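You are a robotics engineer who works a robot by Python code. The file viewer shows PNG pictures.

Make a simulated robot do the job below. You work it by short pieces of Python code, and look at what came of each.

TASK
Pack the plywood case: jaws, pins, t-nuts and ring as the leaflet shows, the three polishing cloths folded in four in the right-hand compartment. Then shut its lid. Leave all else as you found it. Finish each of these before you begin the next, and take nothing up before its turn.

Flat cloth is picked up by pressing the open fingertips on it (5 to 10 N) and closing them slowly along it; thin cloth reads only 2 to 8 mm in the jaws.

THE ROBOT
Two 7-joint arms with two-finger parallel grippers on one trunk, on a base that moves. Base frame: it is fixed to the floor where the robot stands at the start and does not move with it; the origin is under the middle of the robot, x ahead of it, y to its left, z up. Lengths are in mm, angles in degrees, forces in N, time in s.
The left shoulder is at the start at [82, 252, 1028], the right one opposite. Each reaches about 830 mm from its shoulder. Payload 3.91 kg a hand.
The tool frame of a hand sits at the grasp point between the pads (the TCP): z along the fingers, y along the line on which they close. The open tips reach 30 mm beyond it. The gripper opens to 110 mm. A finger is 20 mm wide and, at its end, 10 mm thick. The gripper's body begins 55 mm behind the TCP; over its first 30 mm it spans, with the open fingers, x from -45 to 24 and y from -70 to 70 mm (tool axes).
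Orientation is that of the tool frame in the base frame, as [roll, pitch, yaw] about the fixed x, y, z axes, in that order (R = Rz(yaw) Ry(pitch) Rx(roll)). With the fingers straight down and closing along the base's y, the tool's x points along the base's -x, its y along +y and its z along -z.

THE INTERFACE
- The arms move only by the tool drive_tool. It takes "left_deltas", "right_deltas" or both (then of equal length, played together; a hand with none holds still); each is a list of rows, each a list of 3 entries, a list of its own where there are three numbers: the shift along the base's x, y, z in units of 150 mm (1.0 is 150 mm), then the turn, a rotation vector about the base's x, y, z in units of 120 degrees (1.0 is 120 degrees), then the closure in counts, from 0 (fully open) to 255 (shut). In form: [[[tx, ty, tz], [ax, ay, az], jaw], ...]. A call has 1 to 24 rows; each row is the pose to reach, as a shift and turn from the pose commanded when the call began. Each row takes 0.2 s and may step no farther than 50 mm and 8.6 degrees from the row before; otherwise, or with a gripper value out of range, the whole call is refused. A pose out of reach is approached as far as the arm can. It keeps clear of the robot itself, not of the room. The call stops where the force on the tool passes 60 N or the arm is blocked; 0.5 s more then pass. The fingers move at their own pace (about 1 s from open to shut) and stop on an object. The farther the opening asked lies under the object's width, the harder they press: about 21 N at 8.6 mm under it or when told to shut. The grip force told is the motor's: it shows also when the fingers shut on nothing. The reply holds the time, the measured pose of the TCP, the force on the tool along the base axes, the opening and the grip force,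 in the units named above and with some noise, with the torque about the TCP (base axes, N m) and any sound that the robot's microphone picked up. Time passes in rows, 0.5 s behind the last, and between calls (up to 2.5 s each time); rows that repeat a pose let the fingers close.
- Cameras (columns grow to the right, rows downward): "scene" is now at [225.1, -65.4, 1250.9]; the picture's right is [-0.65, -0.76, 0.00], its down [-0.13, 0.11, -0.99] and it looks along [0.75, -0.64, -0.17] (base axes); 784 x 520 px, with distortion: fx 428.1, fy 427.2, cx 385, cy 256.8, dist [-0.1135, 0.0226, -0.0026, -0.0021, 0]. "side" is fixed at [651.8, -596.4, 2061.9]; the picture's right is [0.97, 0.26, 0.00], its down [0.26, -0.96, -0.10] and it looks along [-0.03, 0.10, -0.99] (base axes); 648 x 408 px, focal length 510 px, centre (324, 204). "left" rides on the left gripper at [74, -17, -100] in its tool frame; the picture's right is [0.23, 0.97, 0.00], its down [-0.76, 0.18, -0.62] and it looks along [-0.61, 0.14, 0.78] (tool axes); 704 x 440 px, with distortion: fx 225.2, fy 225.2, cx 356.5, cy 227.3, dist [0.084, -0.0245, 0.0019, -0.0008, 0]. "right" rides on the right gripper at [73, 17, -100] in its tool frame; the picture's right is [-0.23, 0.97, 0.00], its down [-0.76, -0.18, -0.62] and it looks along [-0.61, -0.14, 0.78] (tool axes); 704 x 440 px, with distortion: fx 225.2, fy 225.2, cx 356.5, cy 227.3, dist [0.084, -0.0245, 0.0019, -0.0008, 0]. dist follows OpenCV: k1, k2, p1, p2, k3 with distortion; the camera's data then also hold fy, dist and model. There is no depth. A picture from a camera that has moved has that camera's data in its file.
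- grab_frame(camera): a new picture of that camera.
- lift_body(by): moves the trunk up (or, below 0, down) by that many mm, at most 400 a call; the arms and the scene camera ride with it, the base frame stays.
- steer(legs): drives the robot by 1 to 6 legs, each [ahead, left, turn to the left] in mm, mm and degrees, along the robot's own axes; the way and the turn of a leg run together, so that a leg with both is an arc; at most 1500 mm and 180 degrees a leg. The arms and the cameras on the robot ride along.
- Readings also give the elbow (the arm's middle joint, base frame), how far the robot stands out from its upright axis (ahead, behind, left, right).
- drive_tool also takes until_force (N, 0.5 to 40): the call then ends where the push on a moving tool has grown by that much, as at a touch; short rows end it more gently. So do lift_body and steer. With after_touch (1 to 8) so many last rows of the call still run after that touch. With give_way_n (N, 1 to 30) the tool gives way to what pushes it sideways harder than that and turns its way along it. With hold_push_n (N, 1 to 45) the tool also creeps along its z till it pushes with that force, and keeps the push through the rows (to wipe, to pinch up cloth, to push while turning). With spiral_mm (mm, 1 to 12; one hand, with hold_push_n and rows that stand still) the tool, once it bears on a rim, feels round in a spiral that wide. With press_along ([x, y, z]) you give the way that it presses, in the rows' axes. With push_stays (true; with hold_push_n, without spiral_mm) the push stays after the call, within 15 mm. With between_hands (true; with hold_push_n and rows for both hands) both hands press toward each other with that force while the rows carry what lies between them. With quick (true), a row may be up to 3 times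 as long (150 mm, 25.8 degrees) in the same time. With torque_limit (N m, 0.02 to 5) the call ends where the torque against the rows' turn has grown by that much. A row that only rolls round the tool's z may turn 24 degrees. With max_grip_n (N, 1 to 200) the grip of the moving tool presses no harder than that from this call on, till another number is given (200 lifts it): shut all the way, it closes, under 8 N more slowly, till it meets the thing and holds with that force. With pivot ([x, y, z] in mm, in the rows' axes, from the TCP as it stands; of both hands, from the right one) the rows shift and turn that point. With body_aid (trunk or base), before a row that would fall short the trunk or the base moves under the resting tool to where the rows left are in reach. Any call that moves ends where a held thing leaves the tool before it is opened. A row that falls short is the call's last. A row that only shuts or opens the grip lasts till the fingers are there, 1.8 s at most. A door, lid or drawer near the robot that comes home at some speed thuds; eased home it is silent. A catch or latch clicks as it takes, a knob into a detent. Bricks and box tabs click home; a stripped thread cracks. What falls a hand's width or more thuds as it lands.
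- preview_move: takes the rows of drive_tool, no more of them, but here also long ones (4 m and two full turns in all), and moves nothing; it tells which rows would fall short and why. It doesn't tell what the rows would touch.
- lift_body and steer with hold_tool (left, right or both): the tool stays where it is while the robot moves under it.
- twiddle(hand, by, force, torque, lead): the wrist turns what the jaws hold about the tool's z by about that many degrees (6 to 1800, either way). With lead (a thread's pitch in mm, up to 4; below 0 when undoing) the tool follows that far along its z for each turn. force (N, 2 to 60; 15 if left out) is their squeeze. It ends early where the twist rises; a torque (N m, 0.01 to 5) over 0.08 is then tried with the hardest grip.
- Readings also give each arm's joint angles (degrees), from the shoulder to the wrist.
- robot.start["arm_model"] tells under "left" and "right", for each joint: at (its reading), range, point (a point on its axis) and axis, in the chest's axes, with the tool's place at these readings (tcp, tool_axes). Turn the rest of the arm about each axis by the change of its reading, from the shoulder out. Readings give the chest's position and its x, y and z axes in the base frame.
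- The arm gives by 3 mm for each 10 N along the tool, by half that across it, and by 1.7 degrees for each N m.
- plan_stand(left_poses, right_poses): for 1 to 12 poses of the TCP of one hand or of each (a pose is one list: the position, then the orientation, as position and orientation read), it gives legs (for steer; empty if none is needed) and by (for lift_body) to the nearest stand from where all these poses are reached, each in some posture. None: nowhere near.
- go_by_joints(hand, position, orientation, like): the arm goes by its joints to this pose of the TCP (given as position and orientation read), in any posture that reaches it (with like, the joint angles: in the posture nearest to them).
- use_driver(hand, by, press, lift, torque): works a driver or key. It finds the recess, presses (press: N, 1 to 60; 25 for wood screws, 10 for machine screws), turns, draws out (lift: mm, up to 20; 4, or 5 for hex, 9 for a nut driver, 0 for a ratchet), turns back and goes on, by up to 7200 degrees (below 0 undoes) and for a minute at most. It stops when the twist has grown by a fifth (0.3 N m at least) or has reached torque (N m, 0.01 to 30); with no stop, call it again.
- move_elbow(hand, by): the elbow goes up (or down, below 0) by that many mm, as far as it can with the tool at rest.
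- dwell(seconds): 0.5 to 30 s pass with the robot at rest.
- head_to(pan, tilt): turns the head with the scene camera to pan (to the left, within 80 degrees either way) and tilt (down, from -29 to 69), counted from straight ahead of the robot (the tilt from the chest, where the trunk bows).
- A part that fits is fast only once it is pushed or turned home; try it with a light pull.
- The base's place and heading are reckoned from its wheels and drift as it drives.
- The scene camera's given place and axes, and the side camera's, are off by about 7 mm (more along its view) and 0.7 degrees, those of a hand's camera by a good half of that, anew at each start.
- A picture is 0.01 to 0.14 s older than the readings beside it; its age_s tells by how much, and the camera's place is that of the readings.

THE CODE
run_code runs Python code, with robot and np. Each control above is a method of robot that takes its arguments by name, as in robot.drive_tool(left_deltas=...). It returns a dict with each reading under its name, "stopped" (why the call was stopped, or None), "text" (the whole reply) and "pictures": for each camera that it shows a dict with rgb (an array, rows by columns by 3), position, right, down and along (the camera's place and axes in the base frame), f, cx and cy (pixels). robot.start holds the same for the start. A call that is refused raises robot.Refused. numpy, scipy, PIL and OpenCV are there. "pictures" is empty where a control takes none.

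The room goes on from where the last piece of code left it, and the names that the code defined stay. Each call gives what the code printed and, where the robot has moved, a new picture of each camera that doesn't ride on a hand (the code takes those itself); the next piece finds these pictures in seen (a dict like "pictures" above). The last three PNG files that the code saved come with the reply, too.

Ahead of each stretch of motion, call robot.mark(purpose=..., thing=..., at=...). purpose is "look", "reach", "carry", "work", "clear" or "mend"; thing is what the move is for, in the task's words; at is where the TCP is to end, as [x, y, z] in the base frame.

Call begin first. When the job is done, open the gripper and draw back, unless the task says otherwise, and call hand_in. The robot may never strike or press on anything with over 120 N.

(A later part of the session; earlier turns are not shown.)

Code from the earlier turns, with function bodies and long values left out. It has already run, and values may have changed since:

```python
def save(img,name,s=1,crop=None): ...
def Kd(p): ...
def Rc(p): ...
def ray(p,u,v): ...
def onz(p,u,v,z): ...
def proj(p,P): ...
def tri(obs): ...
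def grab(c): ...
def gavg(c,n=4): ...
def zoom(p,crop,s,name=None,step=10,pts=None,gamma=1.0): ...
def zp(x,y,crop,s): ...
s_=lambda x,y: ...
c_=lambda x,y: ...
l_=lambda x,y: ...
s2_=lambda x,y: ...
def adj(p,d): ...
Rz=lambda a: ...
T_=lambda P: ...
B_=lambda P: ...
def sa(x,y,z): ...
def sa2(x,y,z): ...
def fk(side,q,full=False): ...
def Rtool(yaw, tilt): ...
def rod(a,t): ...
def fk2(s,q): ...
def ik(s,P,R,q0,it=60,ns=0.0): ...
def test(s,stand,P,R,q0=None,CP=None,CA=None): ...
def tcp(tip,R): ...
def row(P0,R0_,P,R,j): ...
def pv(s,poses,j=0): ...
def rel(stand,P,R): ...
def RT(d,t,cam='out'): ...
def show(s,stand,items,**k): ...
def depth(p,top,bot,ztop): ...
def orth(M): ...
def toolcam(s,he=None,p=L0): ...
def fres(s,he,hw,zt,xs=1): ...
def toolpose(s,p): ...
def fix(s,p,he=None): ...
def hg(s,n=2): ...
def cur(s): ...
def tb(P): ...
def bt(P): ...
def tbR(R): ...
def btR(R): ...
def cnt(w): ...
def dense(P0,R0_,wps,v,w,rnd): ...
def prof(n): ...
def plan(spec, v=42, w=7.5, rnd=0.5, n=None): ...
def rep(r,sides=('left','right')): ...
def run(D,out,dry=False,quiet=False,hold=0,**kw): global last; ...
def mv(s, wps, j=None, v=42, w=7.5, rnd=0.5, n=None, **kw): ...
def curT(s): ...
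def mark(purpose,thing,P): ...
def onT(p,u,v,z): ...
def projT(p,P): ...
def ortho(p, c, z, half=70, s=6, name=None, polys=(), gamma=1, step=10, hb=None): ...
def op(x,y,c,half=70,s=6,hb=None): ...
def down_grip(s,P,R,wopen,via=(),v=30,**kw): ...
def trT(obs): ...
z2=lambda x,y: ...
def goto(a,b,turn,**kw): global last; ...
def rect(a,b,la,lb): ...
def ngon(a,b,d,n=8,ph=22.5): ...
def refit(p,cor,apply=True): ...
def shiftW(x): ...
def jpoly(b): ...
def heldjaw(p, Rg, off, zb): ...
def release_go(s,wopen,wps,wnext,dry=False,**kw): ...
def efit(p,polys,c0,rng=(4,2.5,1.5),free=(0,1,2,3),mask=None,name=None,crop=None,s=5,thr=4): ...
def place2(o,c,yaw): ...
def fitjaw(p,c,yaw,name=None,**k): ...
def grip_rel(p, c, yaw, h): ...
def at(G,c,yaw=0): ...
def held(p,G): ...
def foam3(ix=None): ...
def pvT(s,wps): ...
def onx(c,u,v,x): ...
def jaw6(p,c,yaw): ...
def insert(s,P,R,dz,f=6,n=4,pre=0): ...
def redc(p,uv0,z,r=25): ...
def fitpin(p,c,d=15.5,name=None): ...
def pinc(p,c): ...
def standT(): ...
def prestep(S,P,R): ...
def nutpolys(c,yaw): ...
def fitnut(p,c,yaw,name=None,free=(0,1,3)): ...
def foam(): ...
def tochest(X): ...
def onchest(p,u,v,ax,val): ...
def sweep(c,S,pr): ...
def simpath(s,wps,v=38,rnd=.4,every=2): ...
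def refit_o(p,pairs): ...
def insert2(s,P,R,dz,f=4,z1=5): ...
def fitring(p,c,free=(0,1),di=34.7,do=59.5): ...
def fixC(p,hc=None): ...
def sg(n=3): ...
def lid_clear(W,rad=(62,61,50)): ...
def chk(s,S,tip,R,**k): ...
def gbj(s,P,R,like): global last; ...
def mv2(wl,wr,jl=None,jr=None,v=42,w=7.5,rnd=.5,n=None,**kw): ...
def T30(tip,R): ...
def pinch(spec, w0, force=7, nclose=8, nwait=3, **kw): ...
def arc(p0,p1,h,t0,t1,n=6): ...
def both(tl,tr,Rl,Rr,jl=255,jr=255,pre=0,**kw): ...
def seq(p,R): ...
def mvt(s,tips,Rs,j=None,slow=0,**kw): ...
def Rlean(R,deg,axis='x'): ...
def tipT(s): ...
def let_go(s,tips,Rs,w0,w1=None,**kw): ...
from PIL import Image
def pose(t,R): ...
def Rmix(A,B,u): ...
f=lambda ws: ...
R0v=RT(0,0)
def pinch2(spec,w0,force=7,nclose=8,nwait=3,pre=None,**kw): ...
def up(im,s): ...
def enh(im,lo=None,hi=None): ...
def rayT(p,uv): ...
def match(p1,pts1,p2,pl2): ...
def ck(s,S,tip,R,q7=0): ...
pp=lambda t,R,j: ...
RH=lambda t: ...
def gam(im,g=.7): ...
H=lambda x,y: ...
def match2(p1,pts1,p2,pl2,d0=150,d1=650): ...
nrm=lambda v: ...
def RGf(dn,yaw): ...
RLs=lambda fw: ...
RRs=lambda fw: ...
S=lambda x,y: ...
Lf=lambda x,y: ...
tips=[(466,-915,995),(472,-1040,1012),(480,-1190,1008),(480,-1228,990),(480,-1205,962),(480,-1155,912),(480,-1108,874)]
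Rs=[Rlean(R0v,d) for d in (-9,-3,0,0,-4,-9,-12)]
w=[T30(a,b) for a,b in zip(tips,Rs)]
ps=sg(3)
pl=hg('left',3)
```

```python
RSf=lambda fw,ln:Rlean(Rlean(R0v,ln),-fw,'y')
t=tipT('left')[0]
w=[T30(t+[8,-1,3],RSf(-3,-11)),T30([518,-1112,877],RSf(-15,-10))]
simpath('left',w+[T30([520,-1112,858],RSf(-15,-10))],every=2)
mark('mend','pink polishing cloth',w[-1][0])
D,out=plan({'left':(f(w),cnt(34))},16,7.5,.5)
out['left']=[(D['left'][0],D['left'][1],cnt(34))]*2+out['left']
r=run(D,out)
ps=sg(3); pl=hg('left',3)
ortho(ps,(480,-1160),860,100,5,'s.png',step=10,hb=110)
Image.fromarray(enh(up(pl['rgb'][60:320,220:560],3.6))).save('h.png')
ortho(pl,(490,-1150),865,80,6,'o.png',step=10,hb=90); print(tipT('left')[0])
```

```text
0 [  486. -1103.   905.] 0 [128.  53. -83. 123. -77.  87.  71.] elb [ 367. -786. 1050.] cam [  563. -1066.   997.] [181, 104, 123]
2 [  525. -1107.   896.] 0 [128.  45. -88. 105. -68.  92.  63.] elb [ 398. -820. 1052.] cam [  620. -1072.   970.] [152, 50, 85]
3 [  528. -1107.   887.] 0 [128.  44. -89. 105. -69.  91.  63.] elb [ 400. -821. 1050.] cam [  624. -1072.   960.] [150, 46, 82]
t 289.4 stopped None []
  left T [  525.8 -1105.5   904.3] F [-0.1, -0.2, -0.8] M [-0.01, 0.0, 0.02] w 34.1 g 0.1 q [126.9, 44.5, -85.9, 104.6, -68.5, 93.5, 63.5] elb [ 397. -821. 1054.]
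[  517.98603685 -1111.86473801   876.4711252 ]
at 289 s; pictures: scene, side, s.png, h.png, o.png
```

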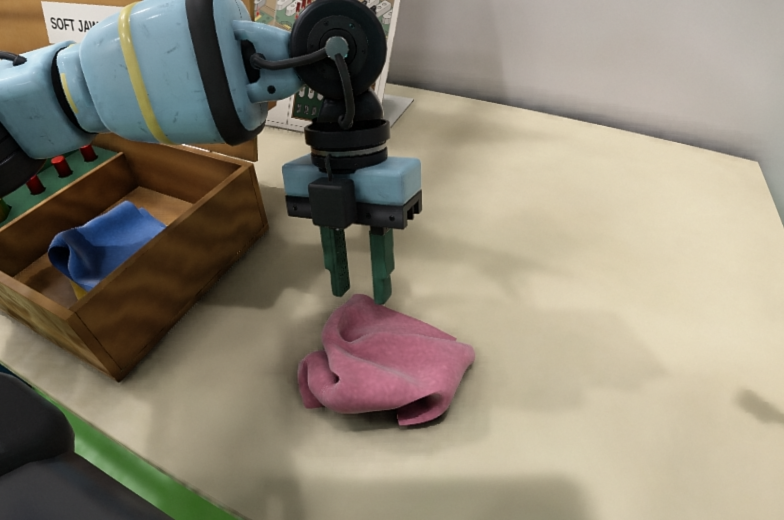

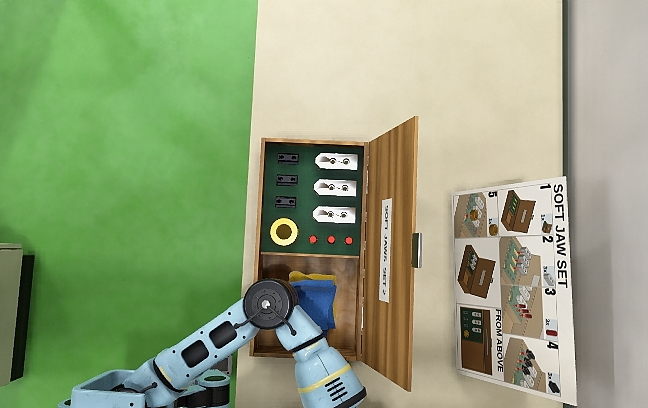

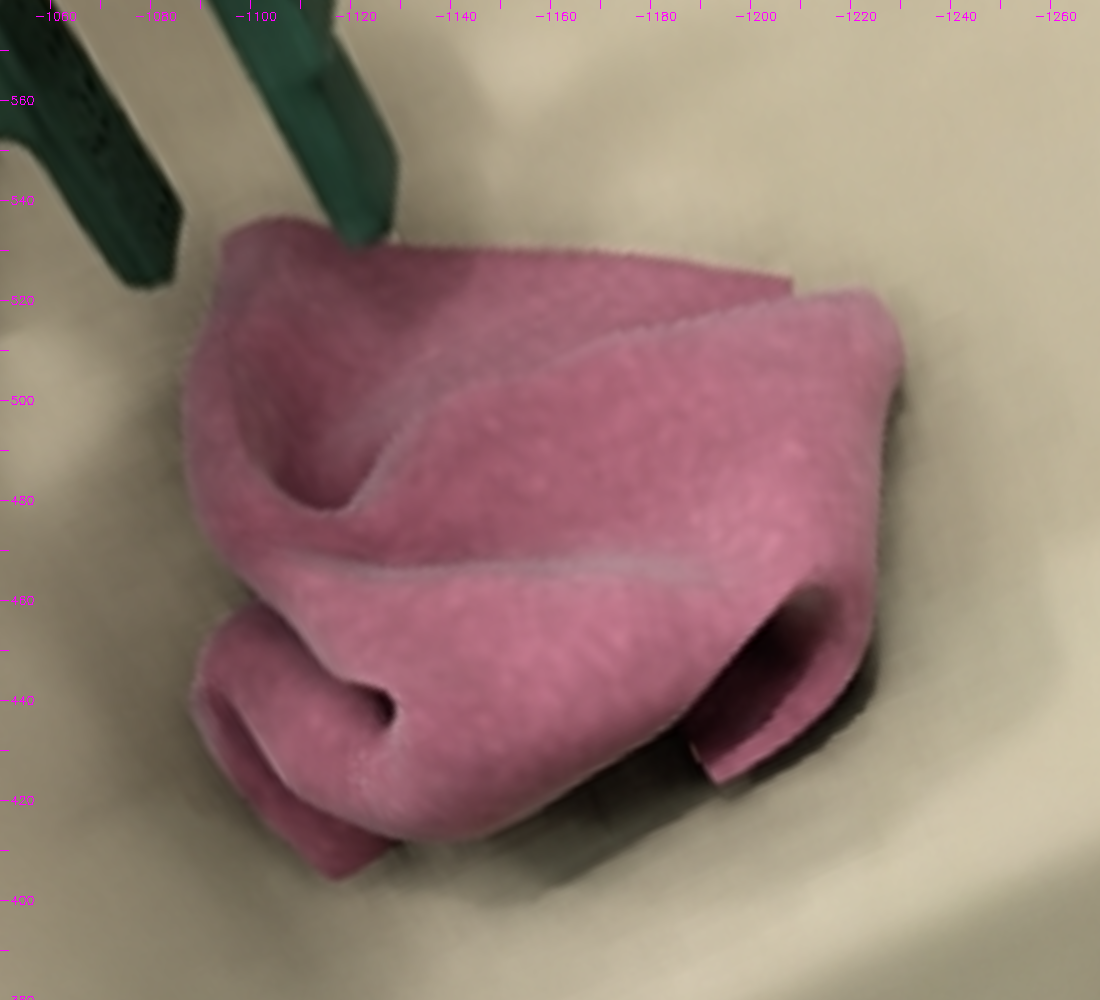

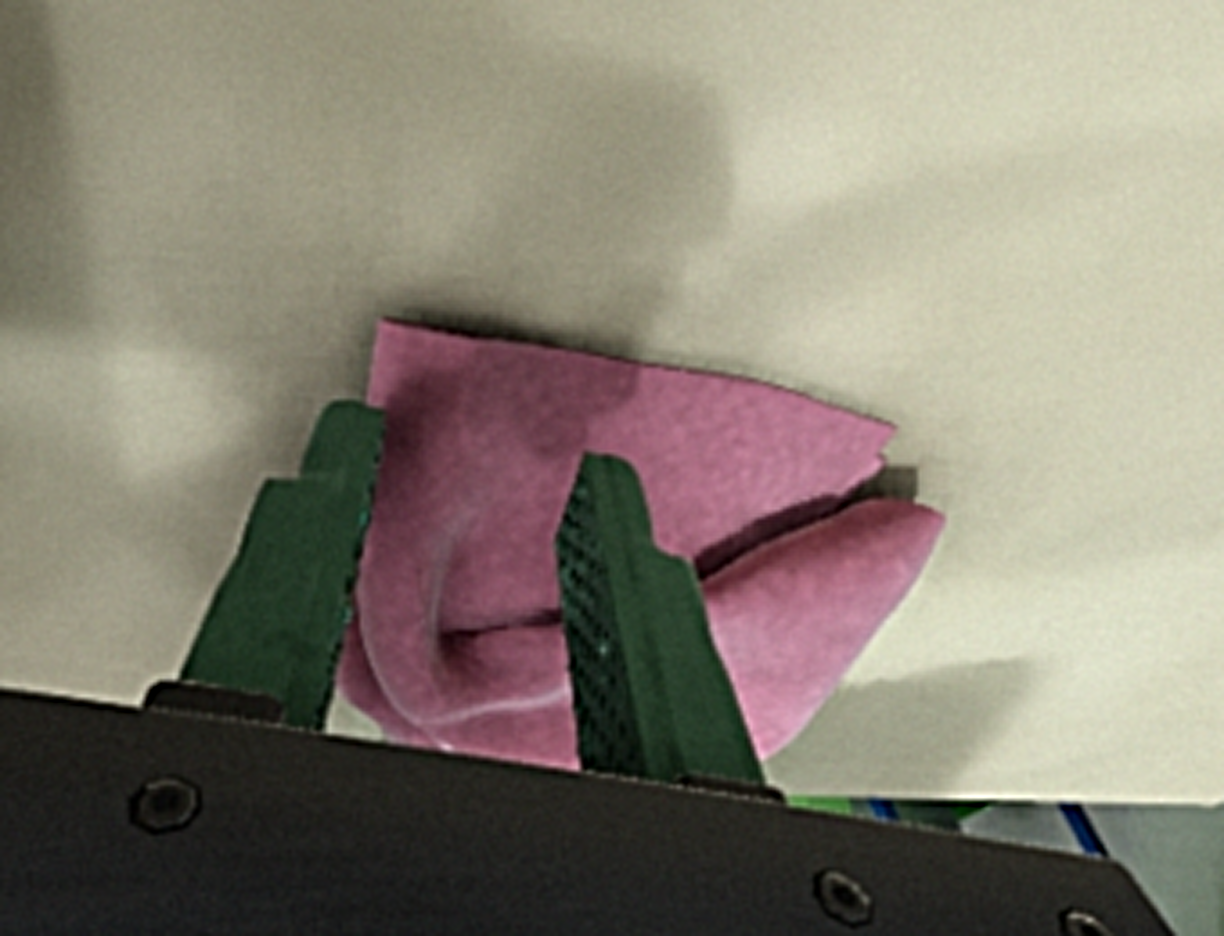

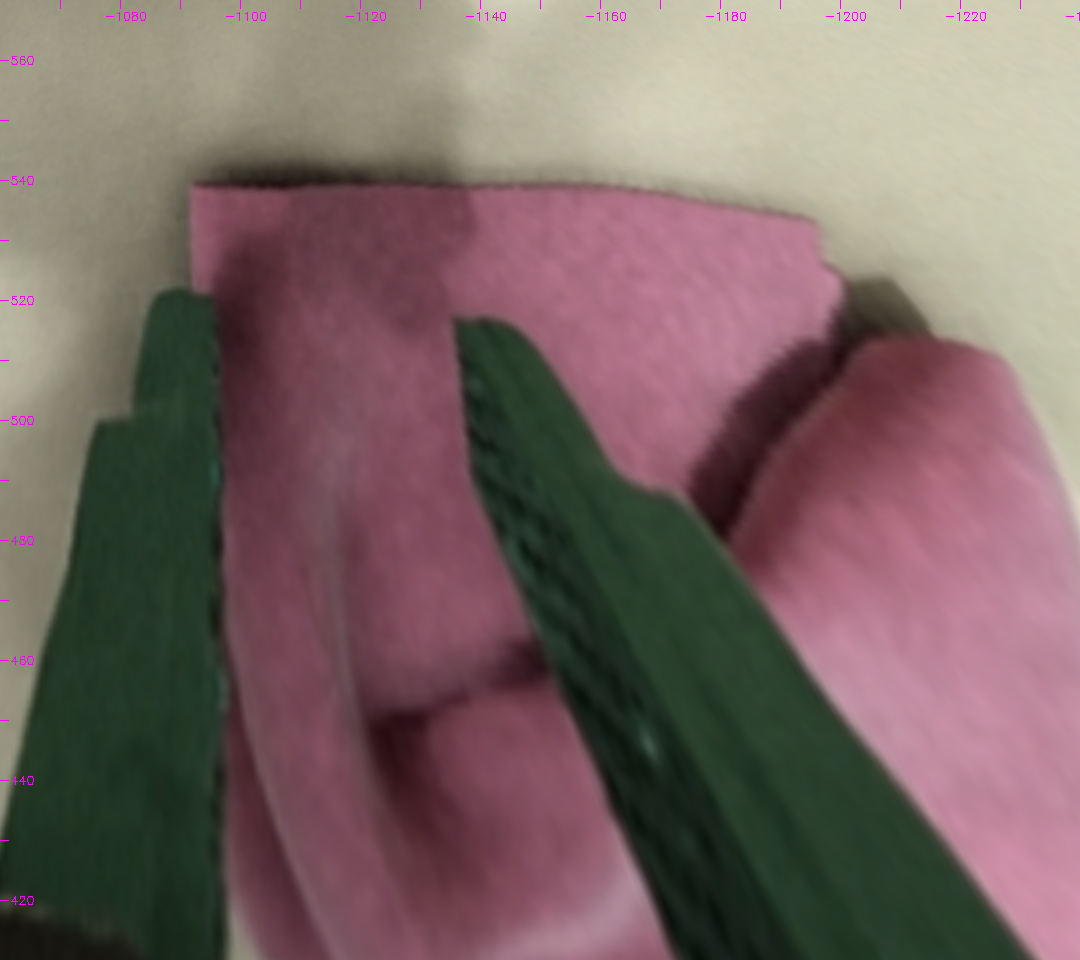

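```python
mark('mend','pink polishing cloth',[527,-1105,886])
Rp=RSf(-15,-5)
D={'left':cur('left')}
rows=[pp((520,-1107,874),Rp,cnt(42)),pp((520,-1107,866),Rp,cnt(42)),pp((520,-1107,860),Rp,cnt(42)),pp((520,-1107,860),Rp,cnt(42))]
rows+=[pp((520,-1107,860),Rp,int(round(cnt(42)+(255-cnt(42))*(i+1)/4))) for i in range(4)]+[pp((520,-1107,860),Rp,255)]
r=run(D,{'left':rows},hold_push_n=6)
ps=sg(3); pl=hg('left',3)
ortho(ps,(480,-1160),860,100,5,'s.png',step=10,hb=110)
Image.fromarray(enh(up(pl['rgb'][60:320,220:560],3.6))).save('h.png'); print(tipT('left')[0])
```

```text
t 291.7 stopped stopped in row 6 (left hand): the held thing left the tool; the commanded pose is now the measured one []
  left T [  526.6 -1104.2   883.6] F [-0.4, 0.0, 0.4] M [-0.01, -0.03, 0.01] w 19.6 g 0.2 q [126.1, 42.4, -88.1, 104.2, -72.0, 95.3, 63.8] elb [ 407. -830. 1050.]
[  518.78776183 -1108.04106002   855.45871247]
at 292 s; pictures: scene, side, s.png, h.png
```

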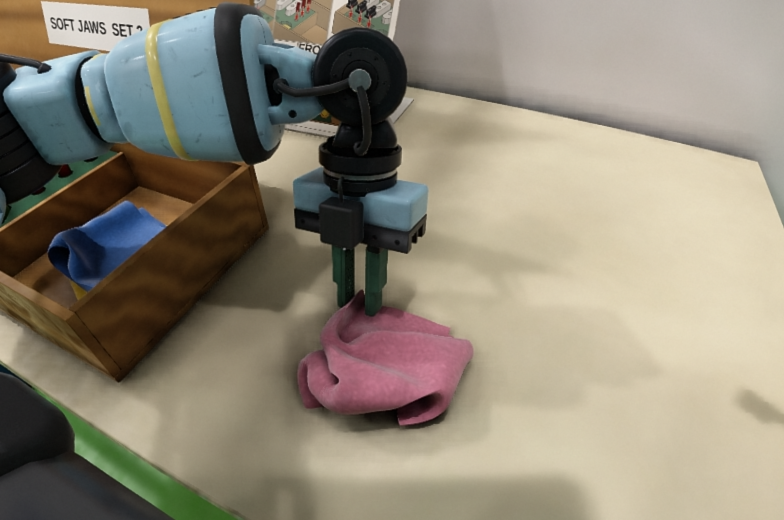

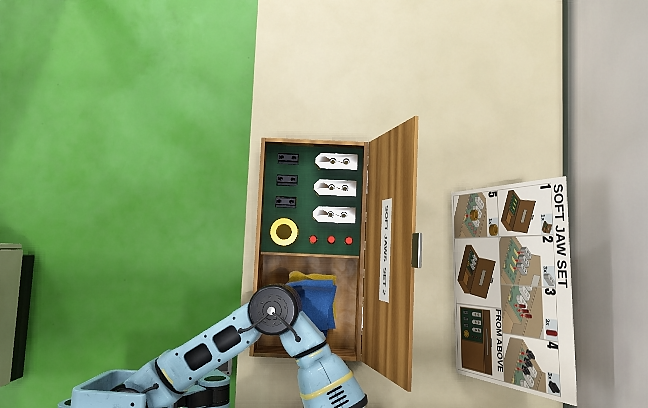

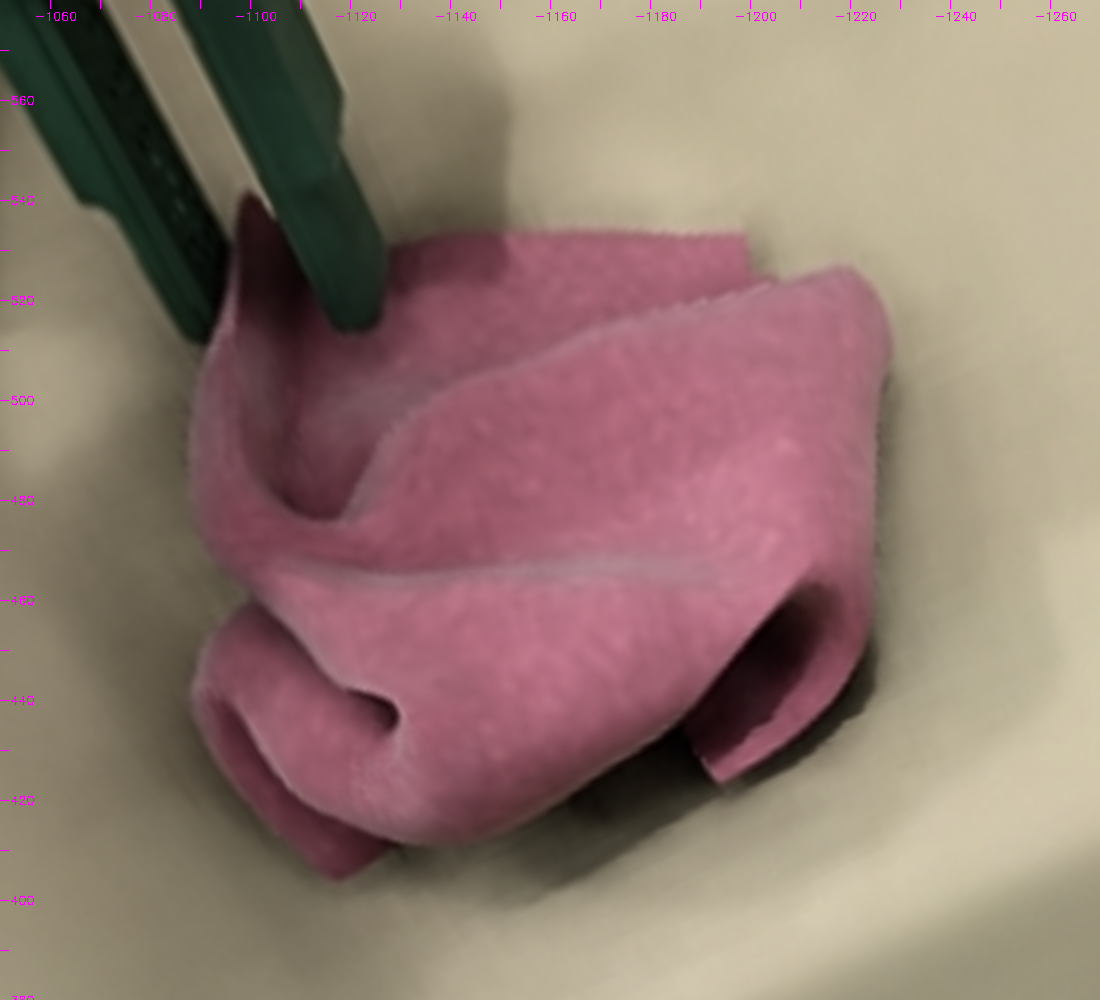

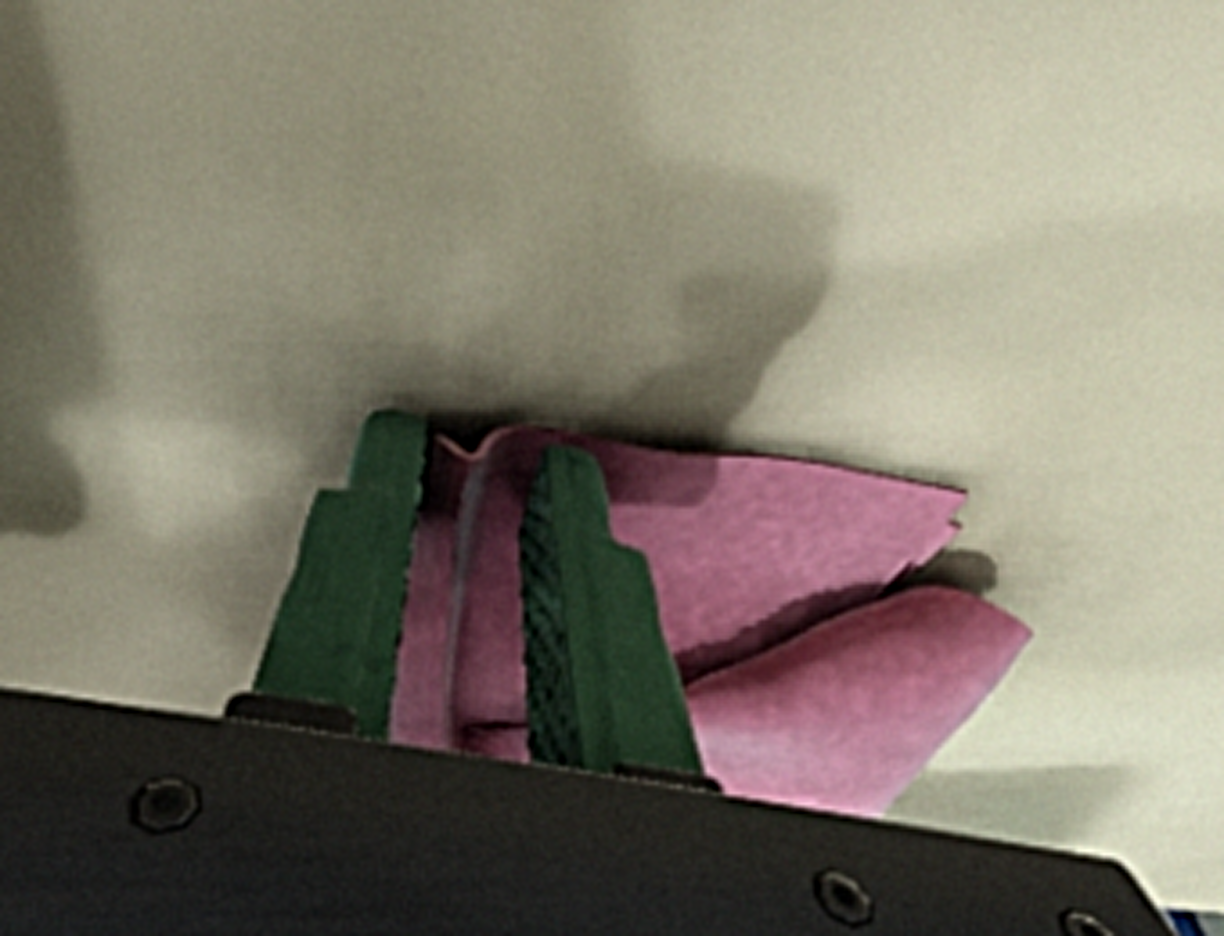

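```python
D={'left':cur('left')}; P,R=D['left']
r=run(D,{'left':[(P,R,cnt(19.6)),(P,R,255),(P,R,255)]},hold_push_n=5)
ps=sg(3); pl=hg('left',3)
ortho(ps,(480,-1160),860,100,5,'s.png',step=10,hb=110)
Image.fromarray(enh(up(pl['rgb'][120:300,270:520],5))).save('h.png'); print(tipT('left')[0])
```

```text
t 302.1 stopped None []
  left T [  526.6 -1104.3   883.6] F [-0.9, 0.4, 6.5] M [-0.03, 0.03, 0.0] w 3.5 g 8.4 q [125.8, 42.5, -87.7, 104.3, -72.2, 95.2, 63.8] elb [ 406. -830. 1049.]
[  518.79646288 -1108.22840474   855.45383293]
at 302 s; pictures: scene, side, s.png, h.png
```

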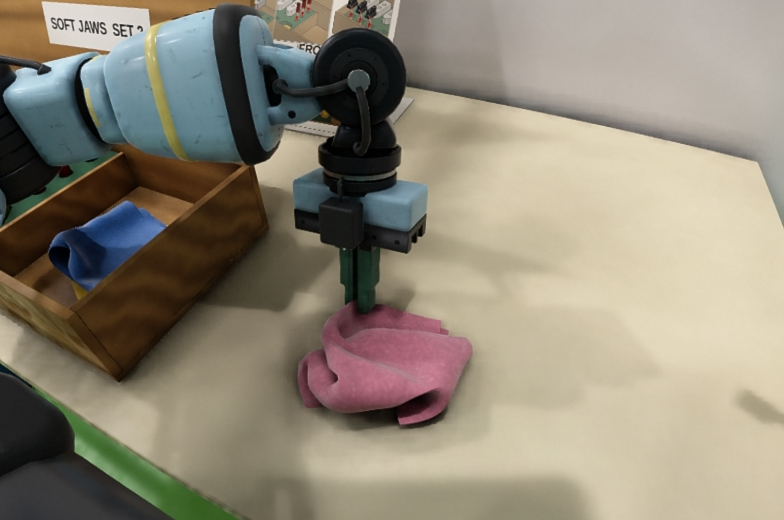

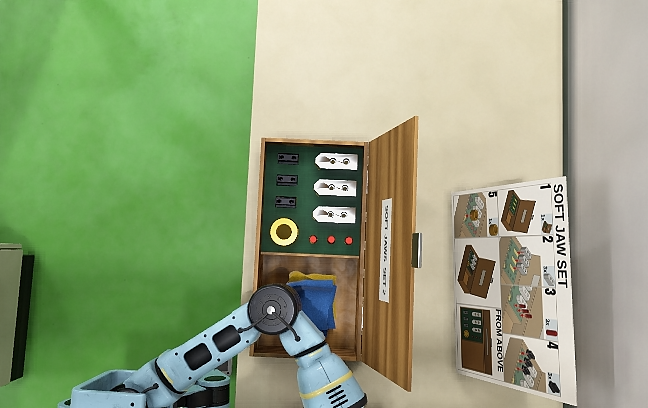

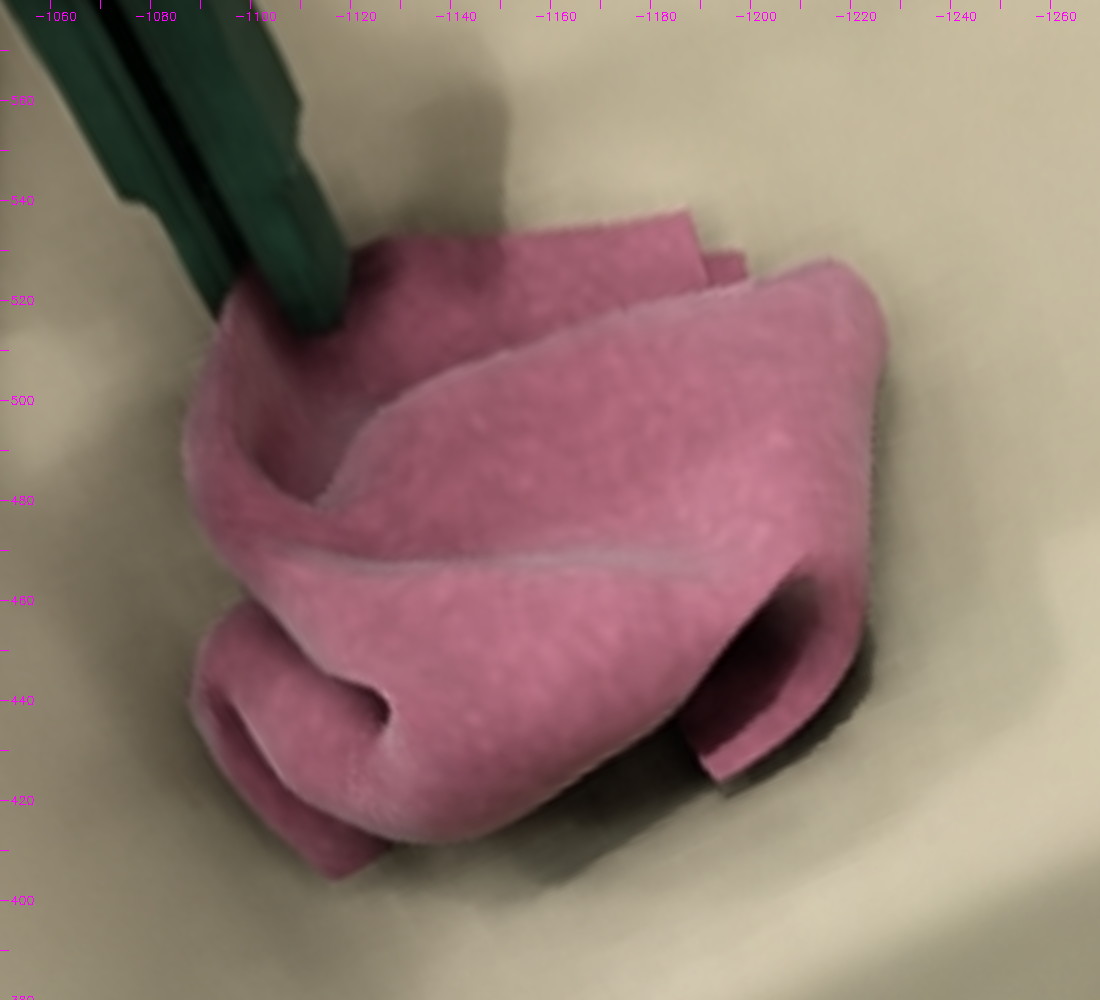

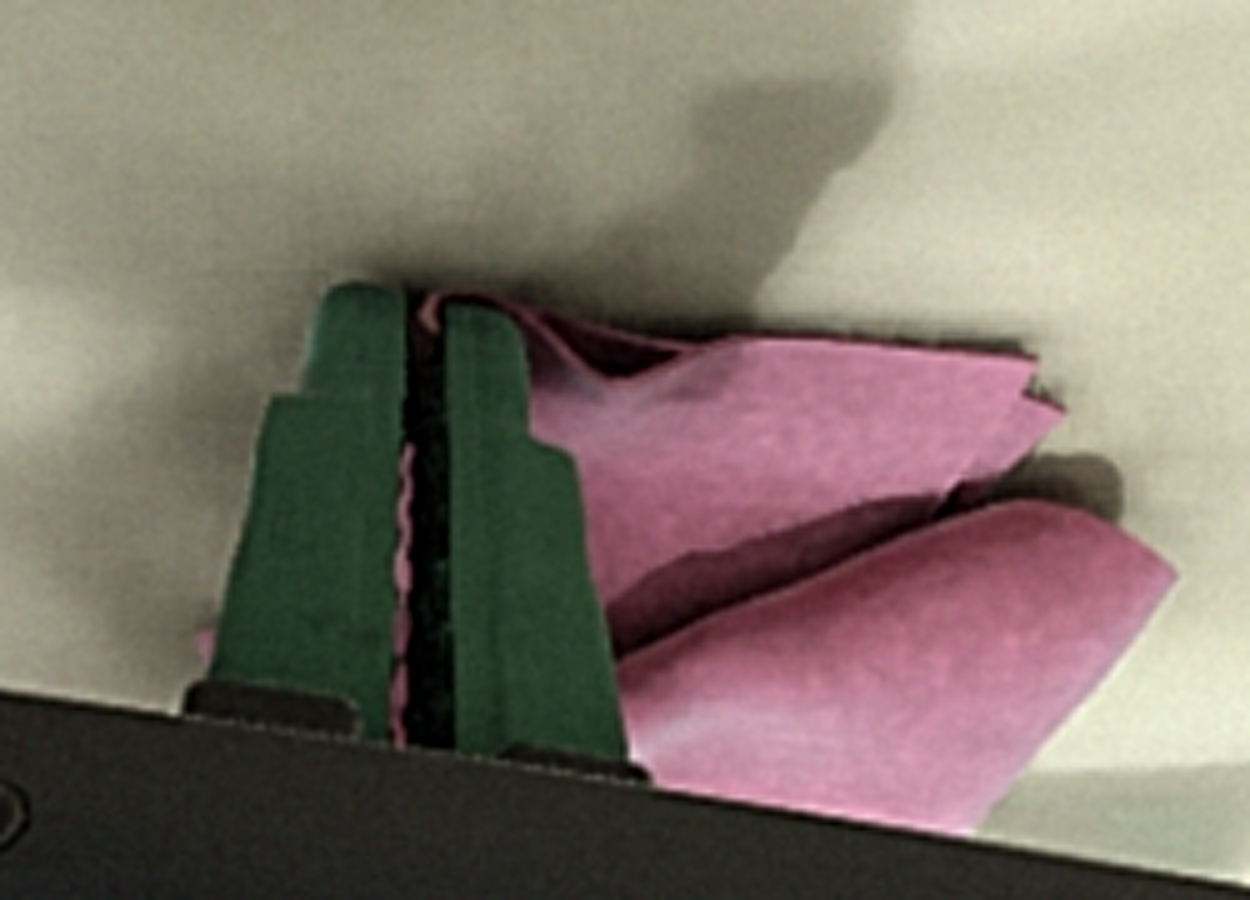

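```python
mark('mend','pink polishing cloth',[512,-1103,886])
D={'left':cur('left')}; P,R=D['left']; Rp=RSf(-12,-5)
rows=[(P+[0,0,3],R,cnt(30)),(P+[0,0,12],R,cnt(40)),pp((515,-1106,876),Rp,cnt(42)),pp((507,-1105,876),Rp,cnt(42)),pp((506,-1105,868),Rp,cnt(42))]
r=run(D,{'left':rows})
ps=sg(3); pl=hg('left',3)
ortho(ps,(480,-1160),860,100,5,'s.png',step=10,hb=110)
Image.fromarray(enh(up(pl['rgb'][100:300,250:550],4.2))).save('h.png'); print(tipT('left')[0])
```

```text
t 303.6 stopped None []
  left T [  511.8 -1101.2   894.4] F [-0.2, 0.0, -0.4] M [-0.02, 0.0, 0.01] w 41.8 g 0.0 q [126.9, 44.7, -86.7, 109.5, -72.8, 95.0, 66.9] elb [ 398. -820. 1054.]
[  505.3546482  -1104.9491257    865.92329127]
at 304 s; pictures: scene, side, s.png, h.png
```

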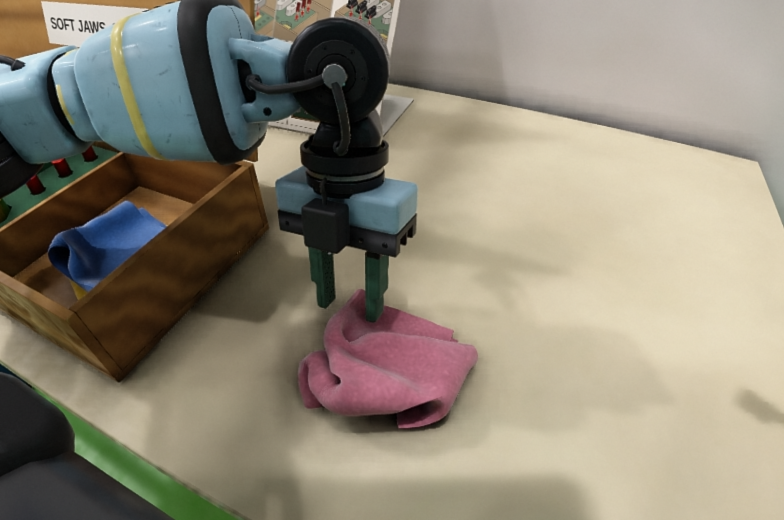

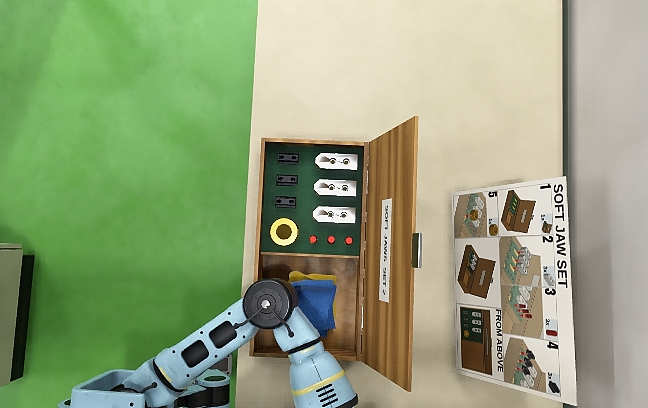

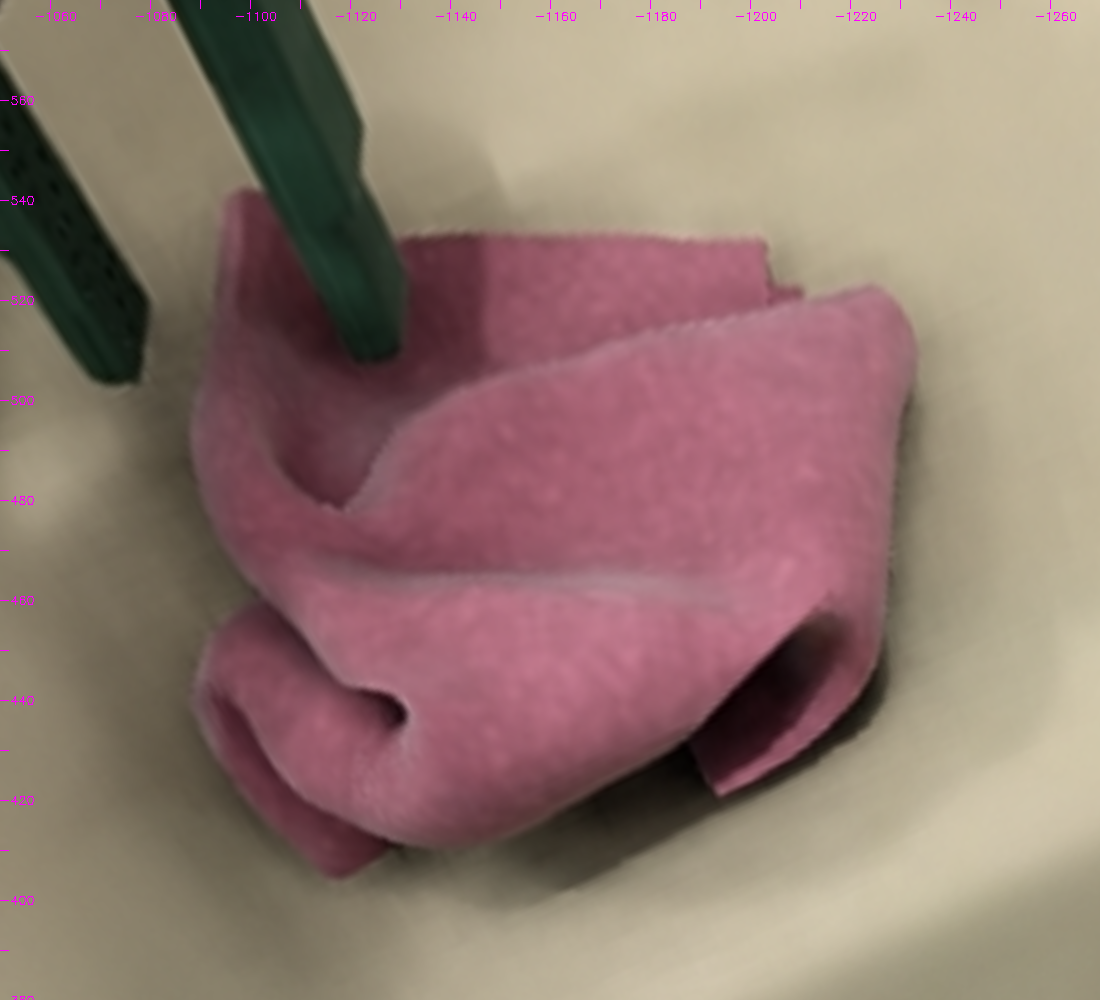

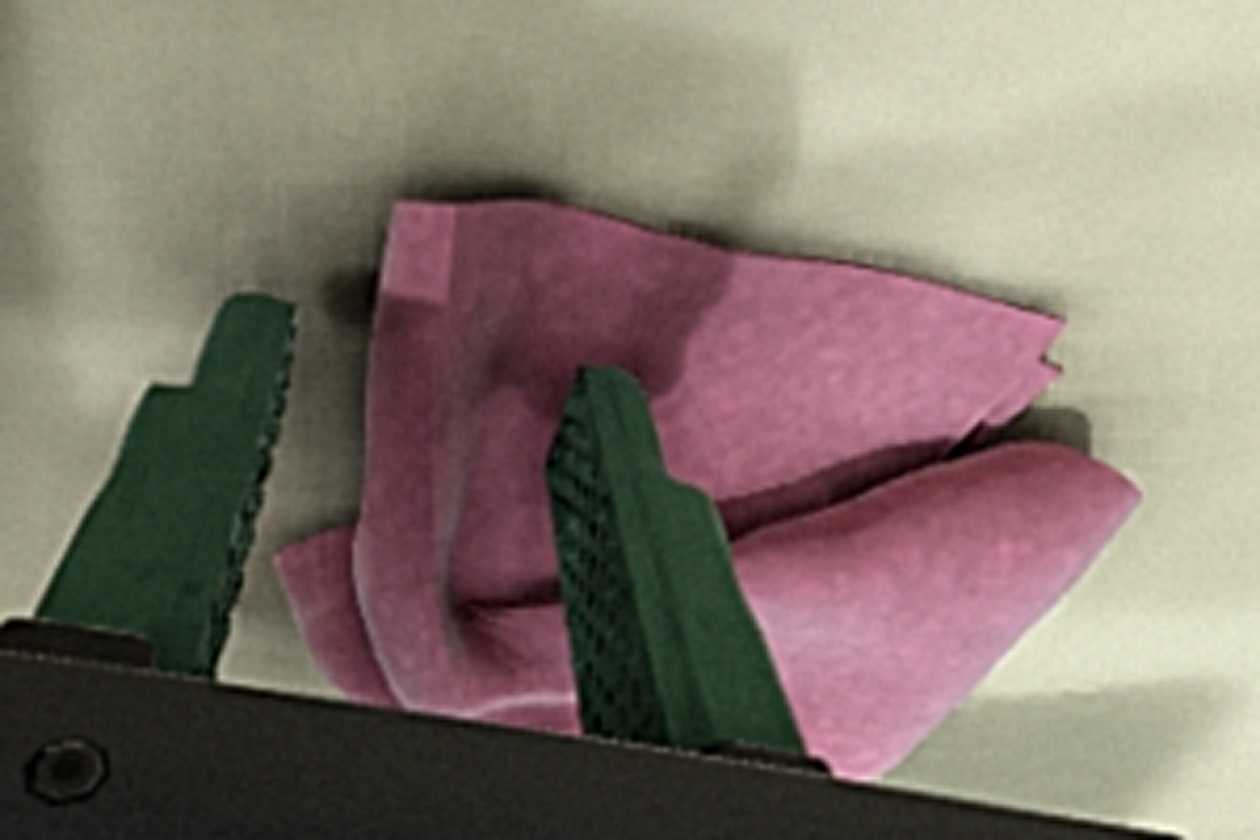

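```python
D={'left':cur('left')}
rows=[pp((506,-1110,866),Rp,cnt(42)),pp((506,-1111,859),Rp,cnt(42)),pp((506,-1111,859),Rp,cnt(42))]
rows+=[pp((506,-1111,859),Rp,j) for j in (cnt(28),cnt(14),255,255)]
r=run(D,{'left':rows},hold_push_n=7)
ps=sg(3); pl=hg('left',3)
ortho(ps,(480,-1160),860,100,5,'s.png',step=10,hb=110)
Image.fromarray(enh(up(pl['rgb'][100:300,250:550],4.2))).save('h.png'); print(tipT('left')[0])
```

```text
t 310.4 stopped None []
  left T [  511.4 -1108.2   884. ] F [-0.3, -0.5, 8.8] M [-0.07, -0.08, 0.02] w 5.3 g 4.7 q [125.6, 44.2, -86.8, 110.1, -74.6, 93.4, 67.6] elb [ 399. -822. 1048.]
[  505.27296342 -1111.8626495    855.55330826]
at 310 s; pictures: scene, side, s.png, h.png
```

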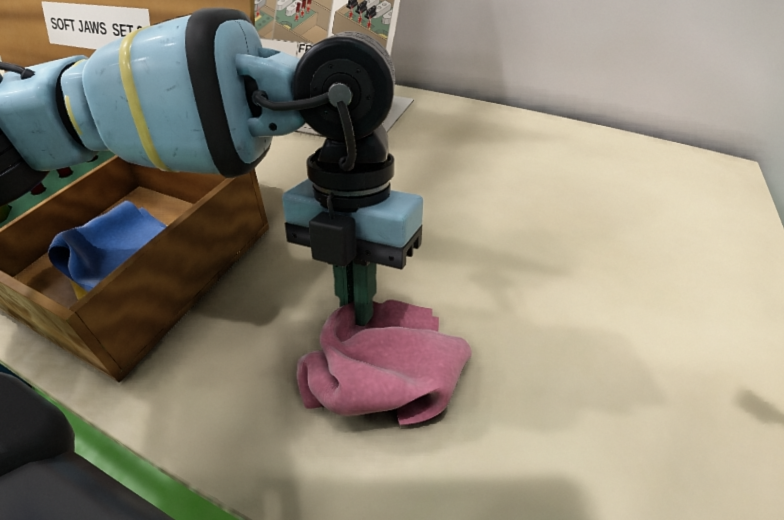

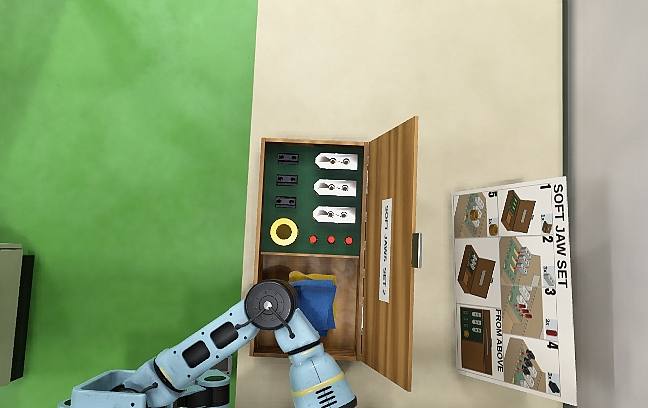

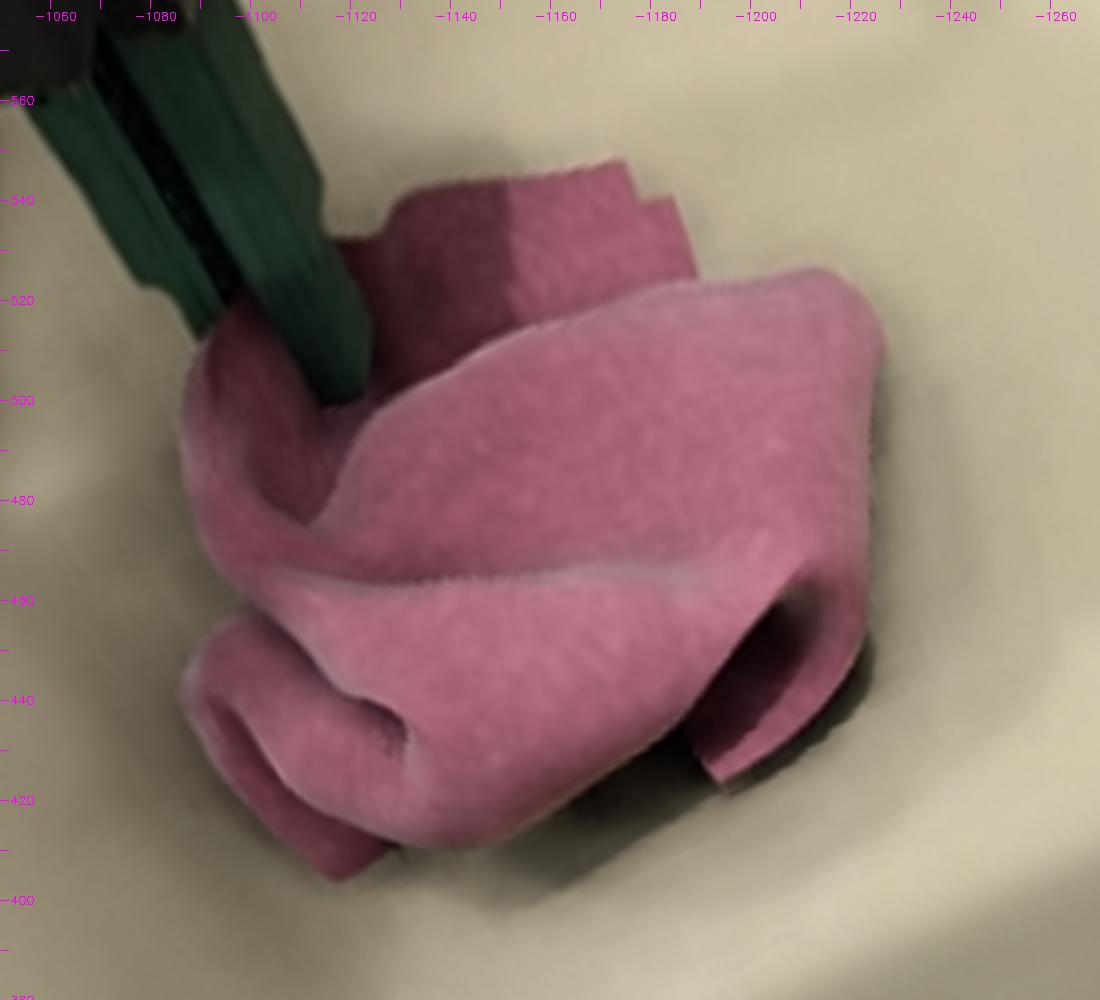

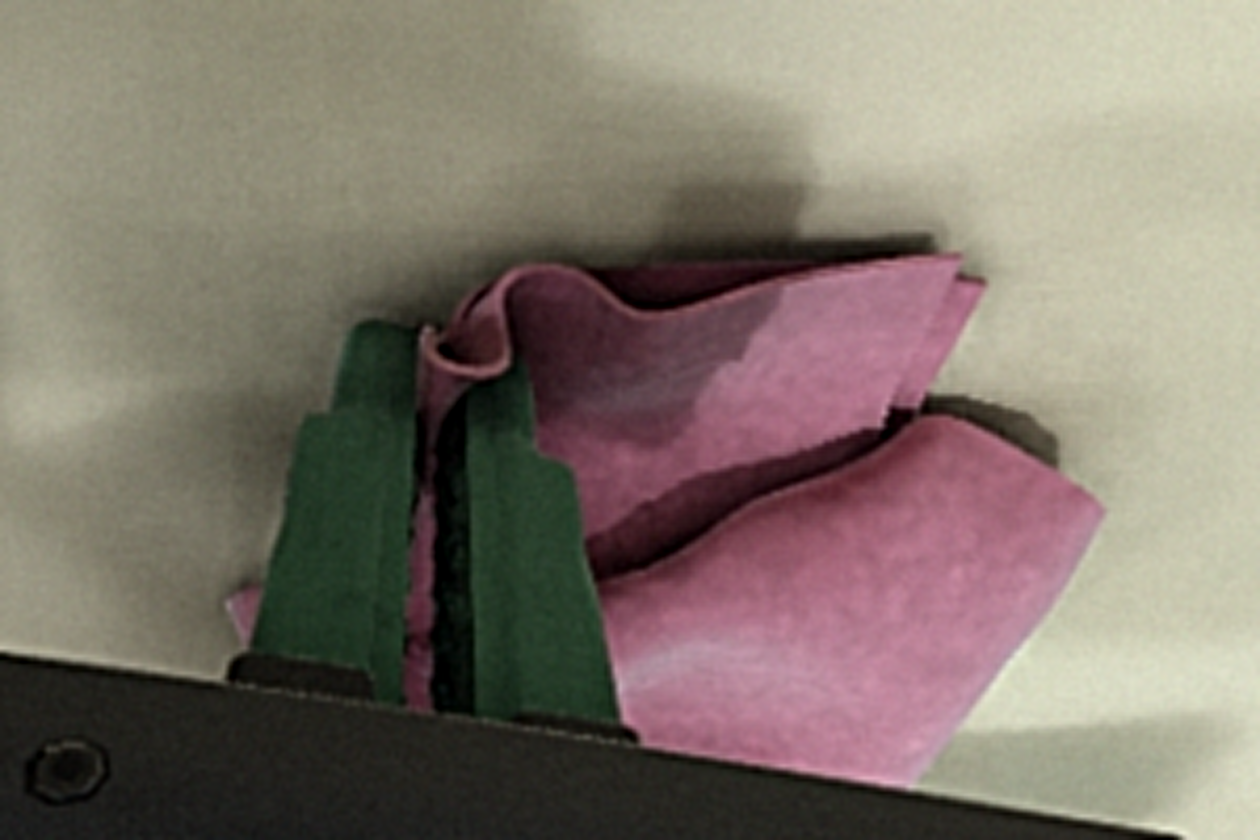

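```python
t=tipT('left')[0]
tips=[t+[0,0,45],(505,-1112,970),(510,-1105,1045)]; Rs=[RSf(-5,-4),RSf(15,-2),RSf(28,0)]
w=[T30(a,b) for a,b in zip(tips,Rs)]; pvT('left',w)
mark('mend','pink polishing cloth',w[-1][0])
r=mvt('left',tips,Rs,slow=1,v=22)
ps=sg(3); pl=hg('left',3)
Image.fromarray(enh(gam(up(ps['rgb'][0:400,150:550],3)))).save('s.png')
Image.fromarray(enh(up(pl['rgb'][0:320,180:560],3.2))).save('h.png'); print(tipT('left')[0])
```

```text
every row is in reach
t 313.2 stopped None []
  left T [  495.4 -1103.8  1066.9] F [-0.2, 0.2, -0.7] M [-0.02, -0.04, 0.0] w 4.2 g 2.5 q [148.2, 46.4, -76.6, 127.0, -85.3, 100.6, 81.1] elb [ 366. -812. 1149.]
[  509.41394766 -1104.48423056  1041.21758761]
at 314 s; pictures: scene, side, s.png, h.png
```

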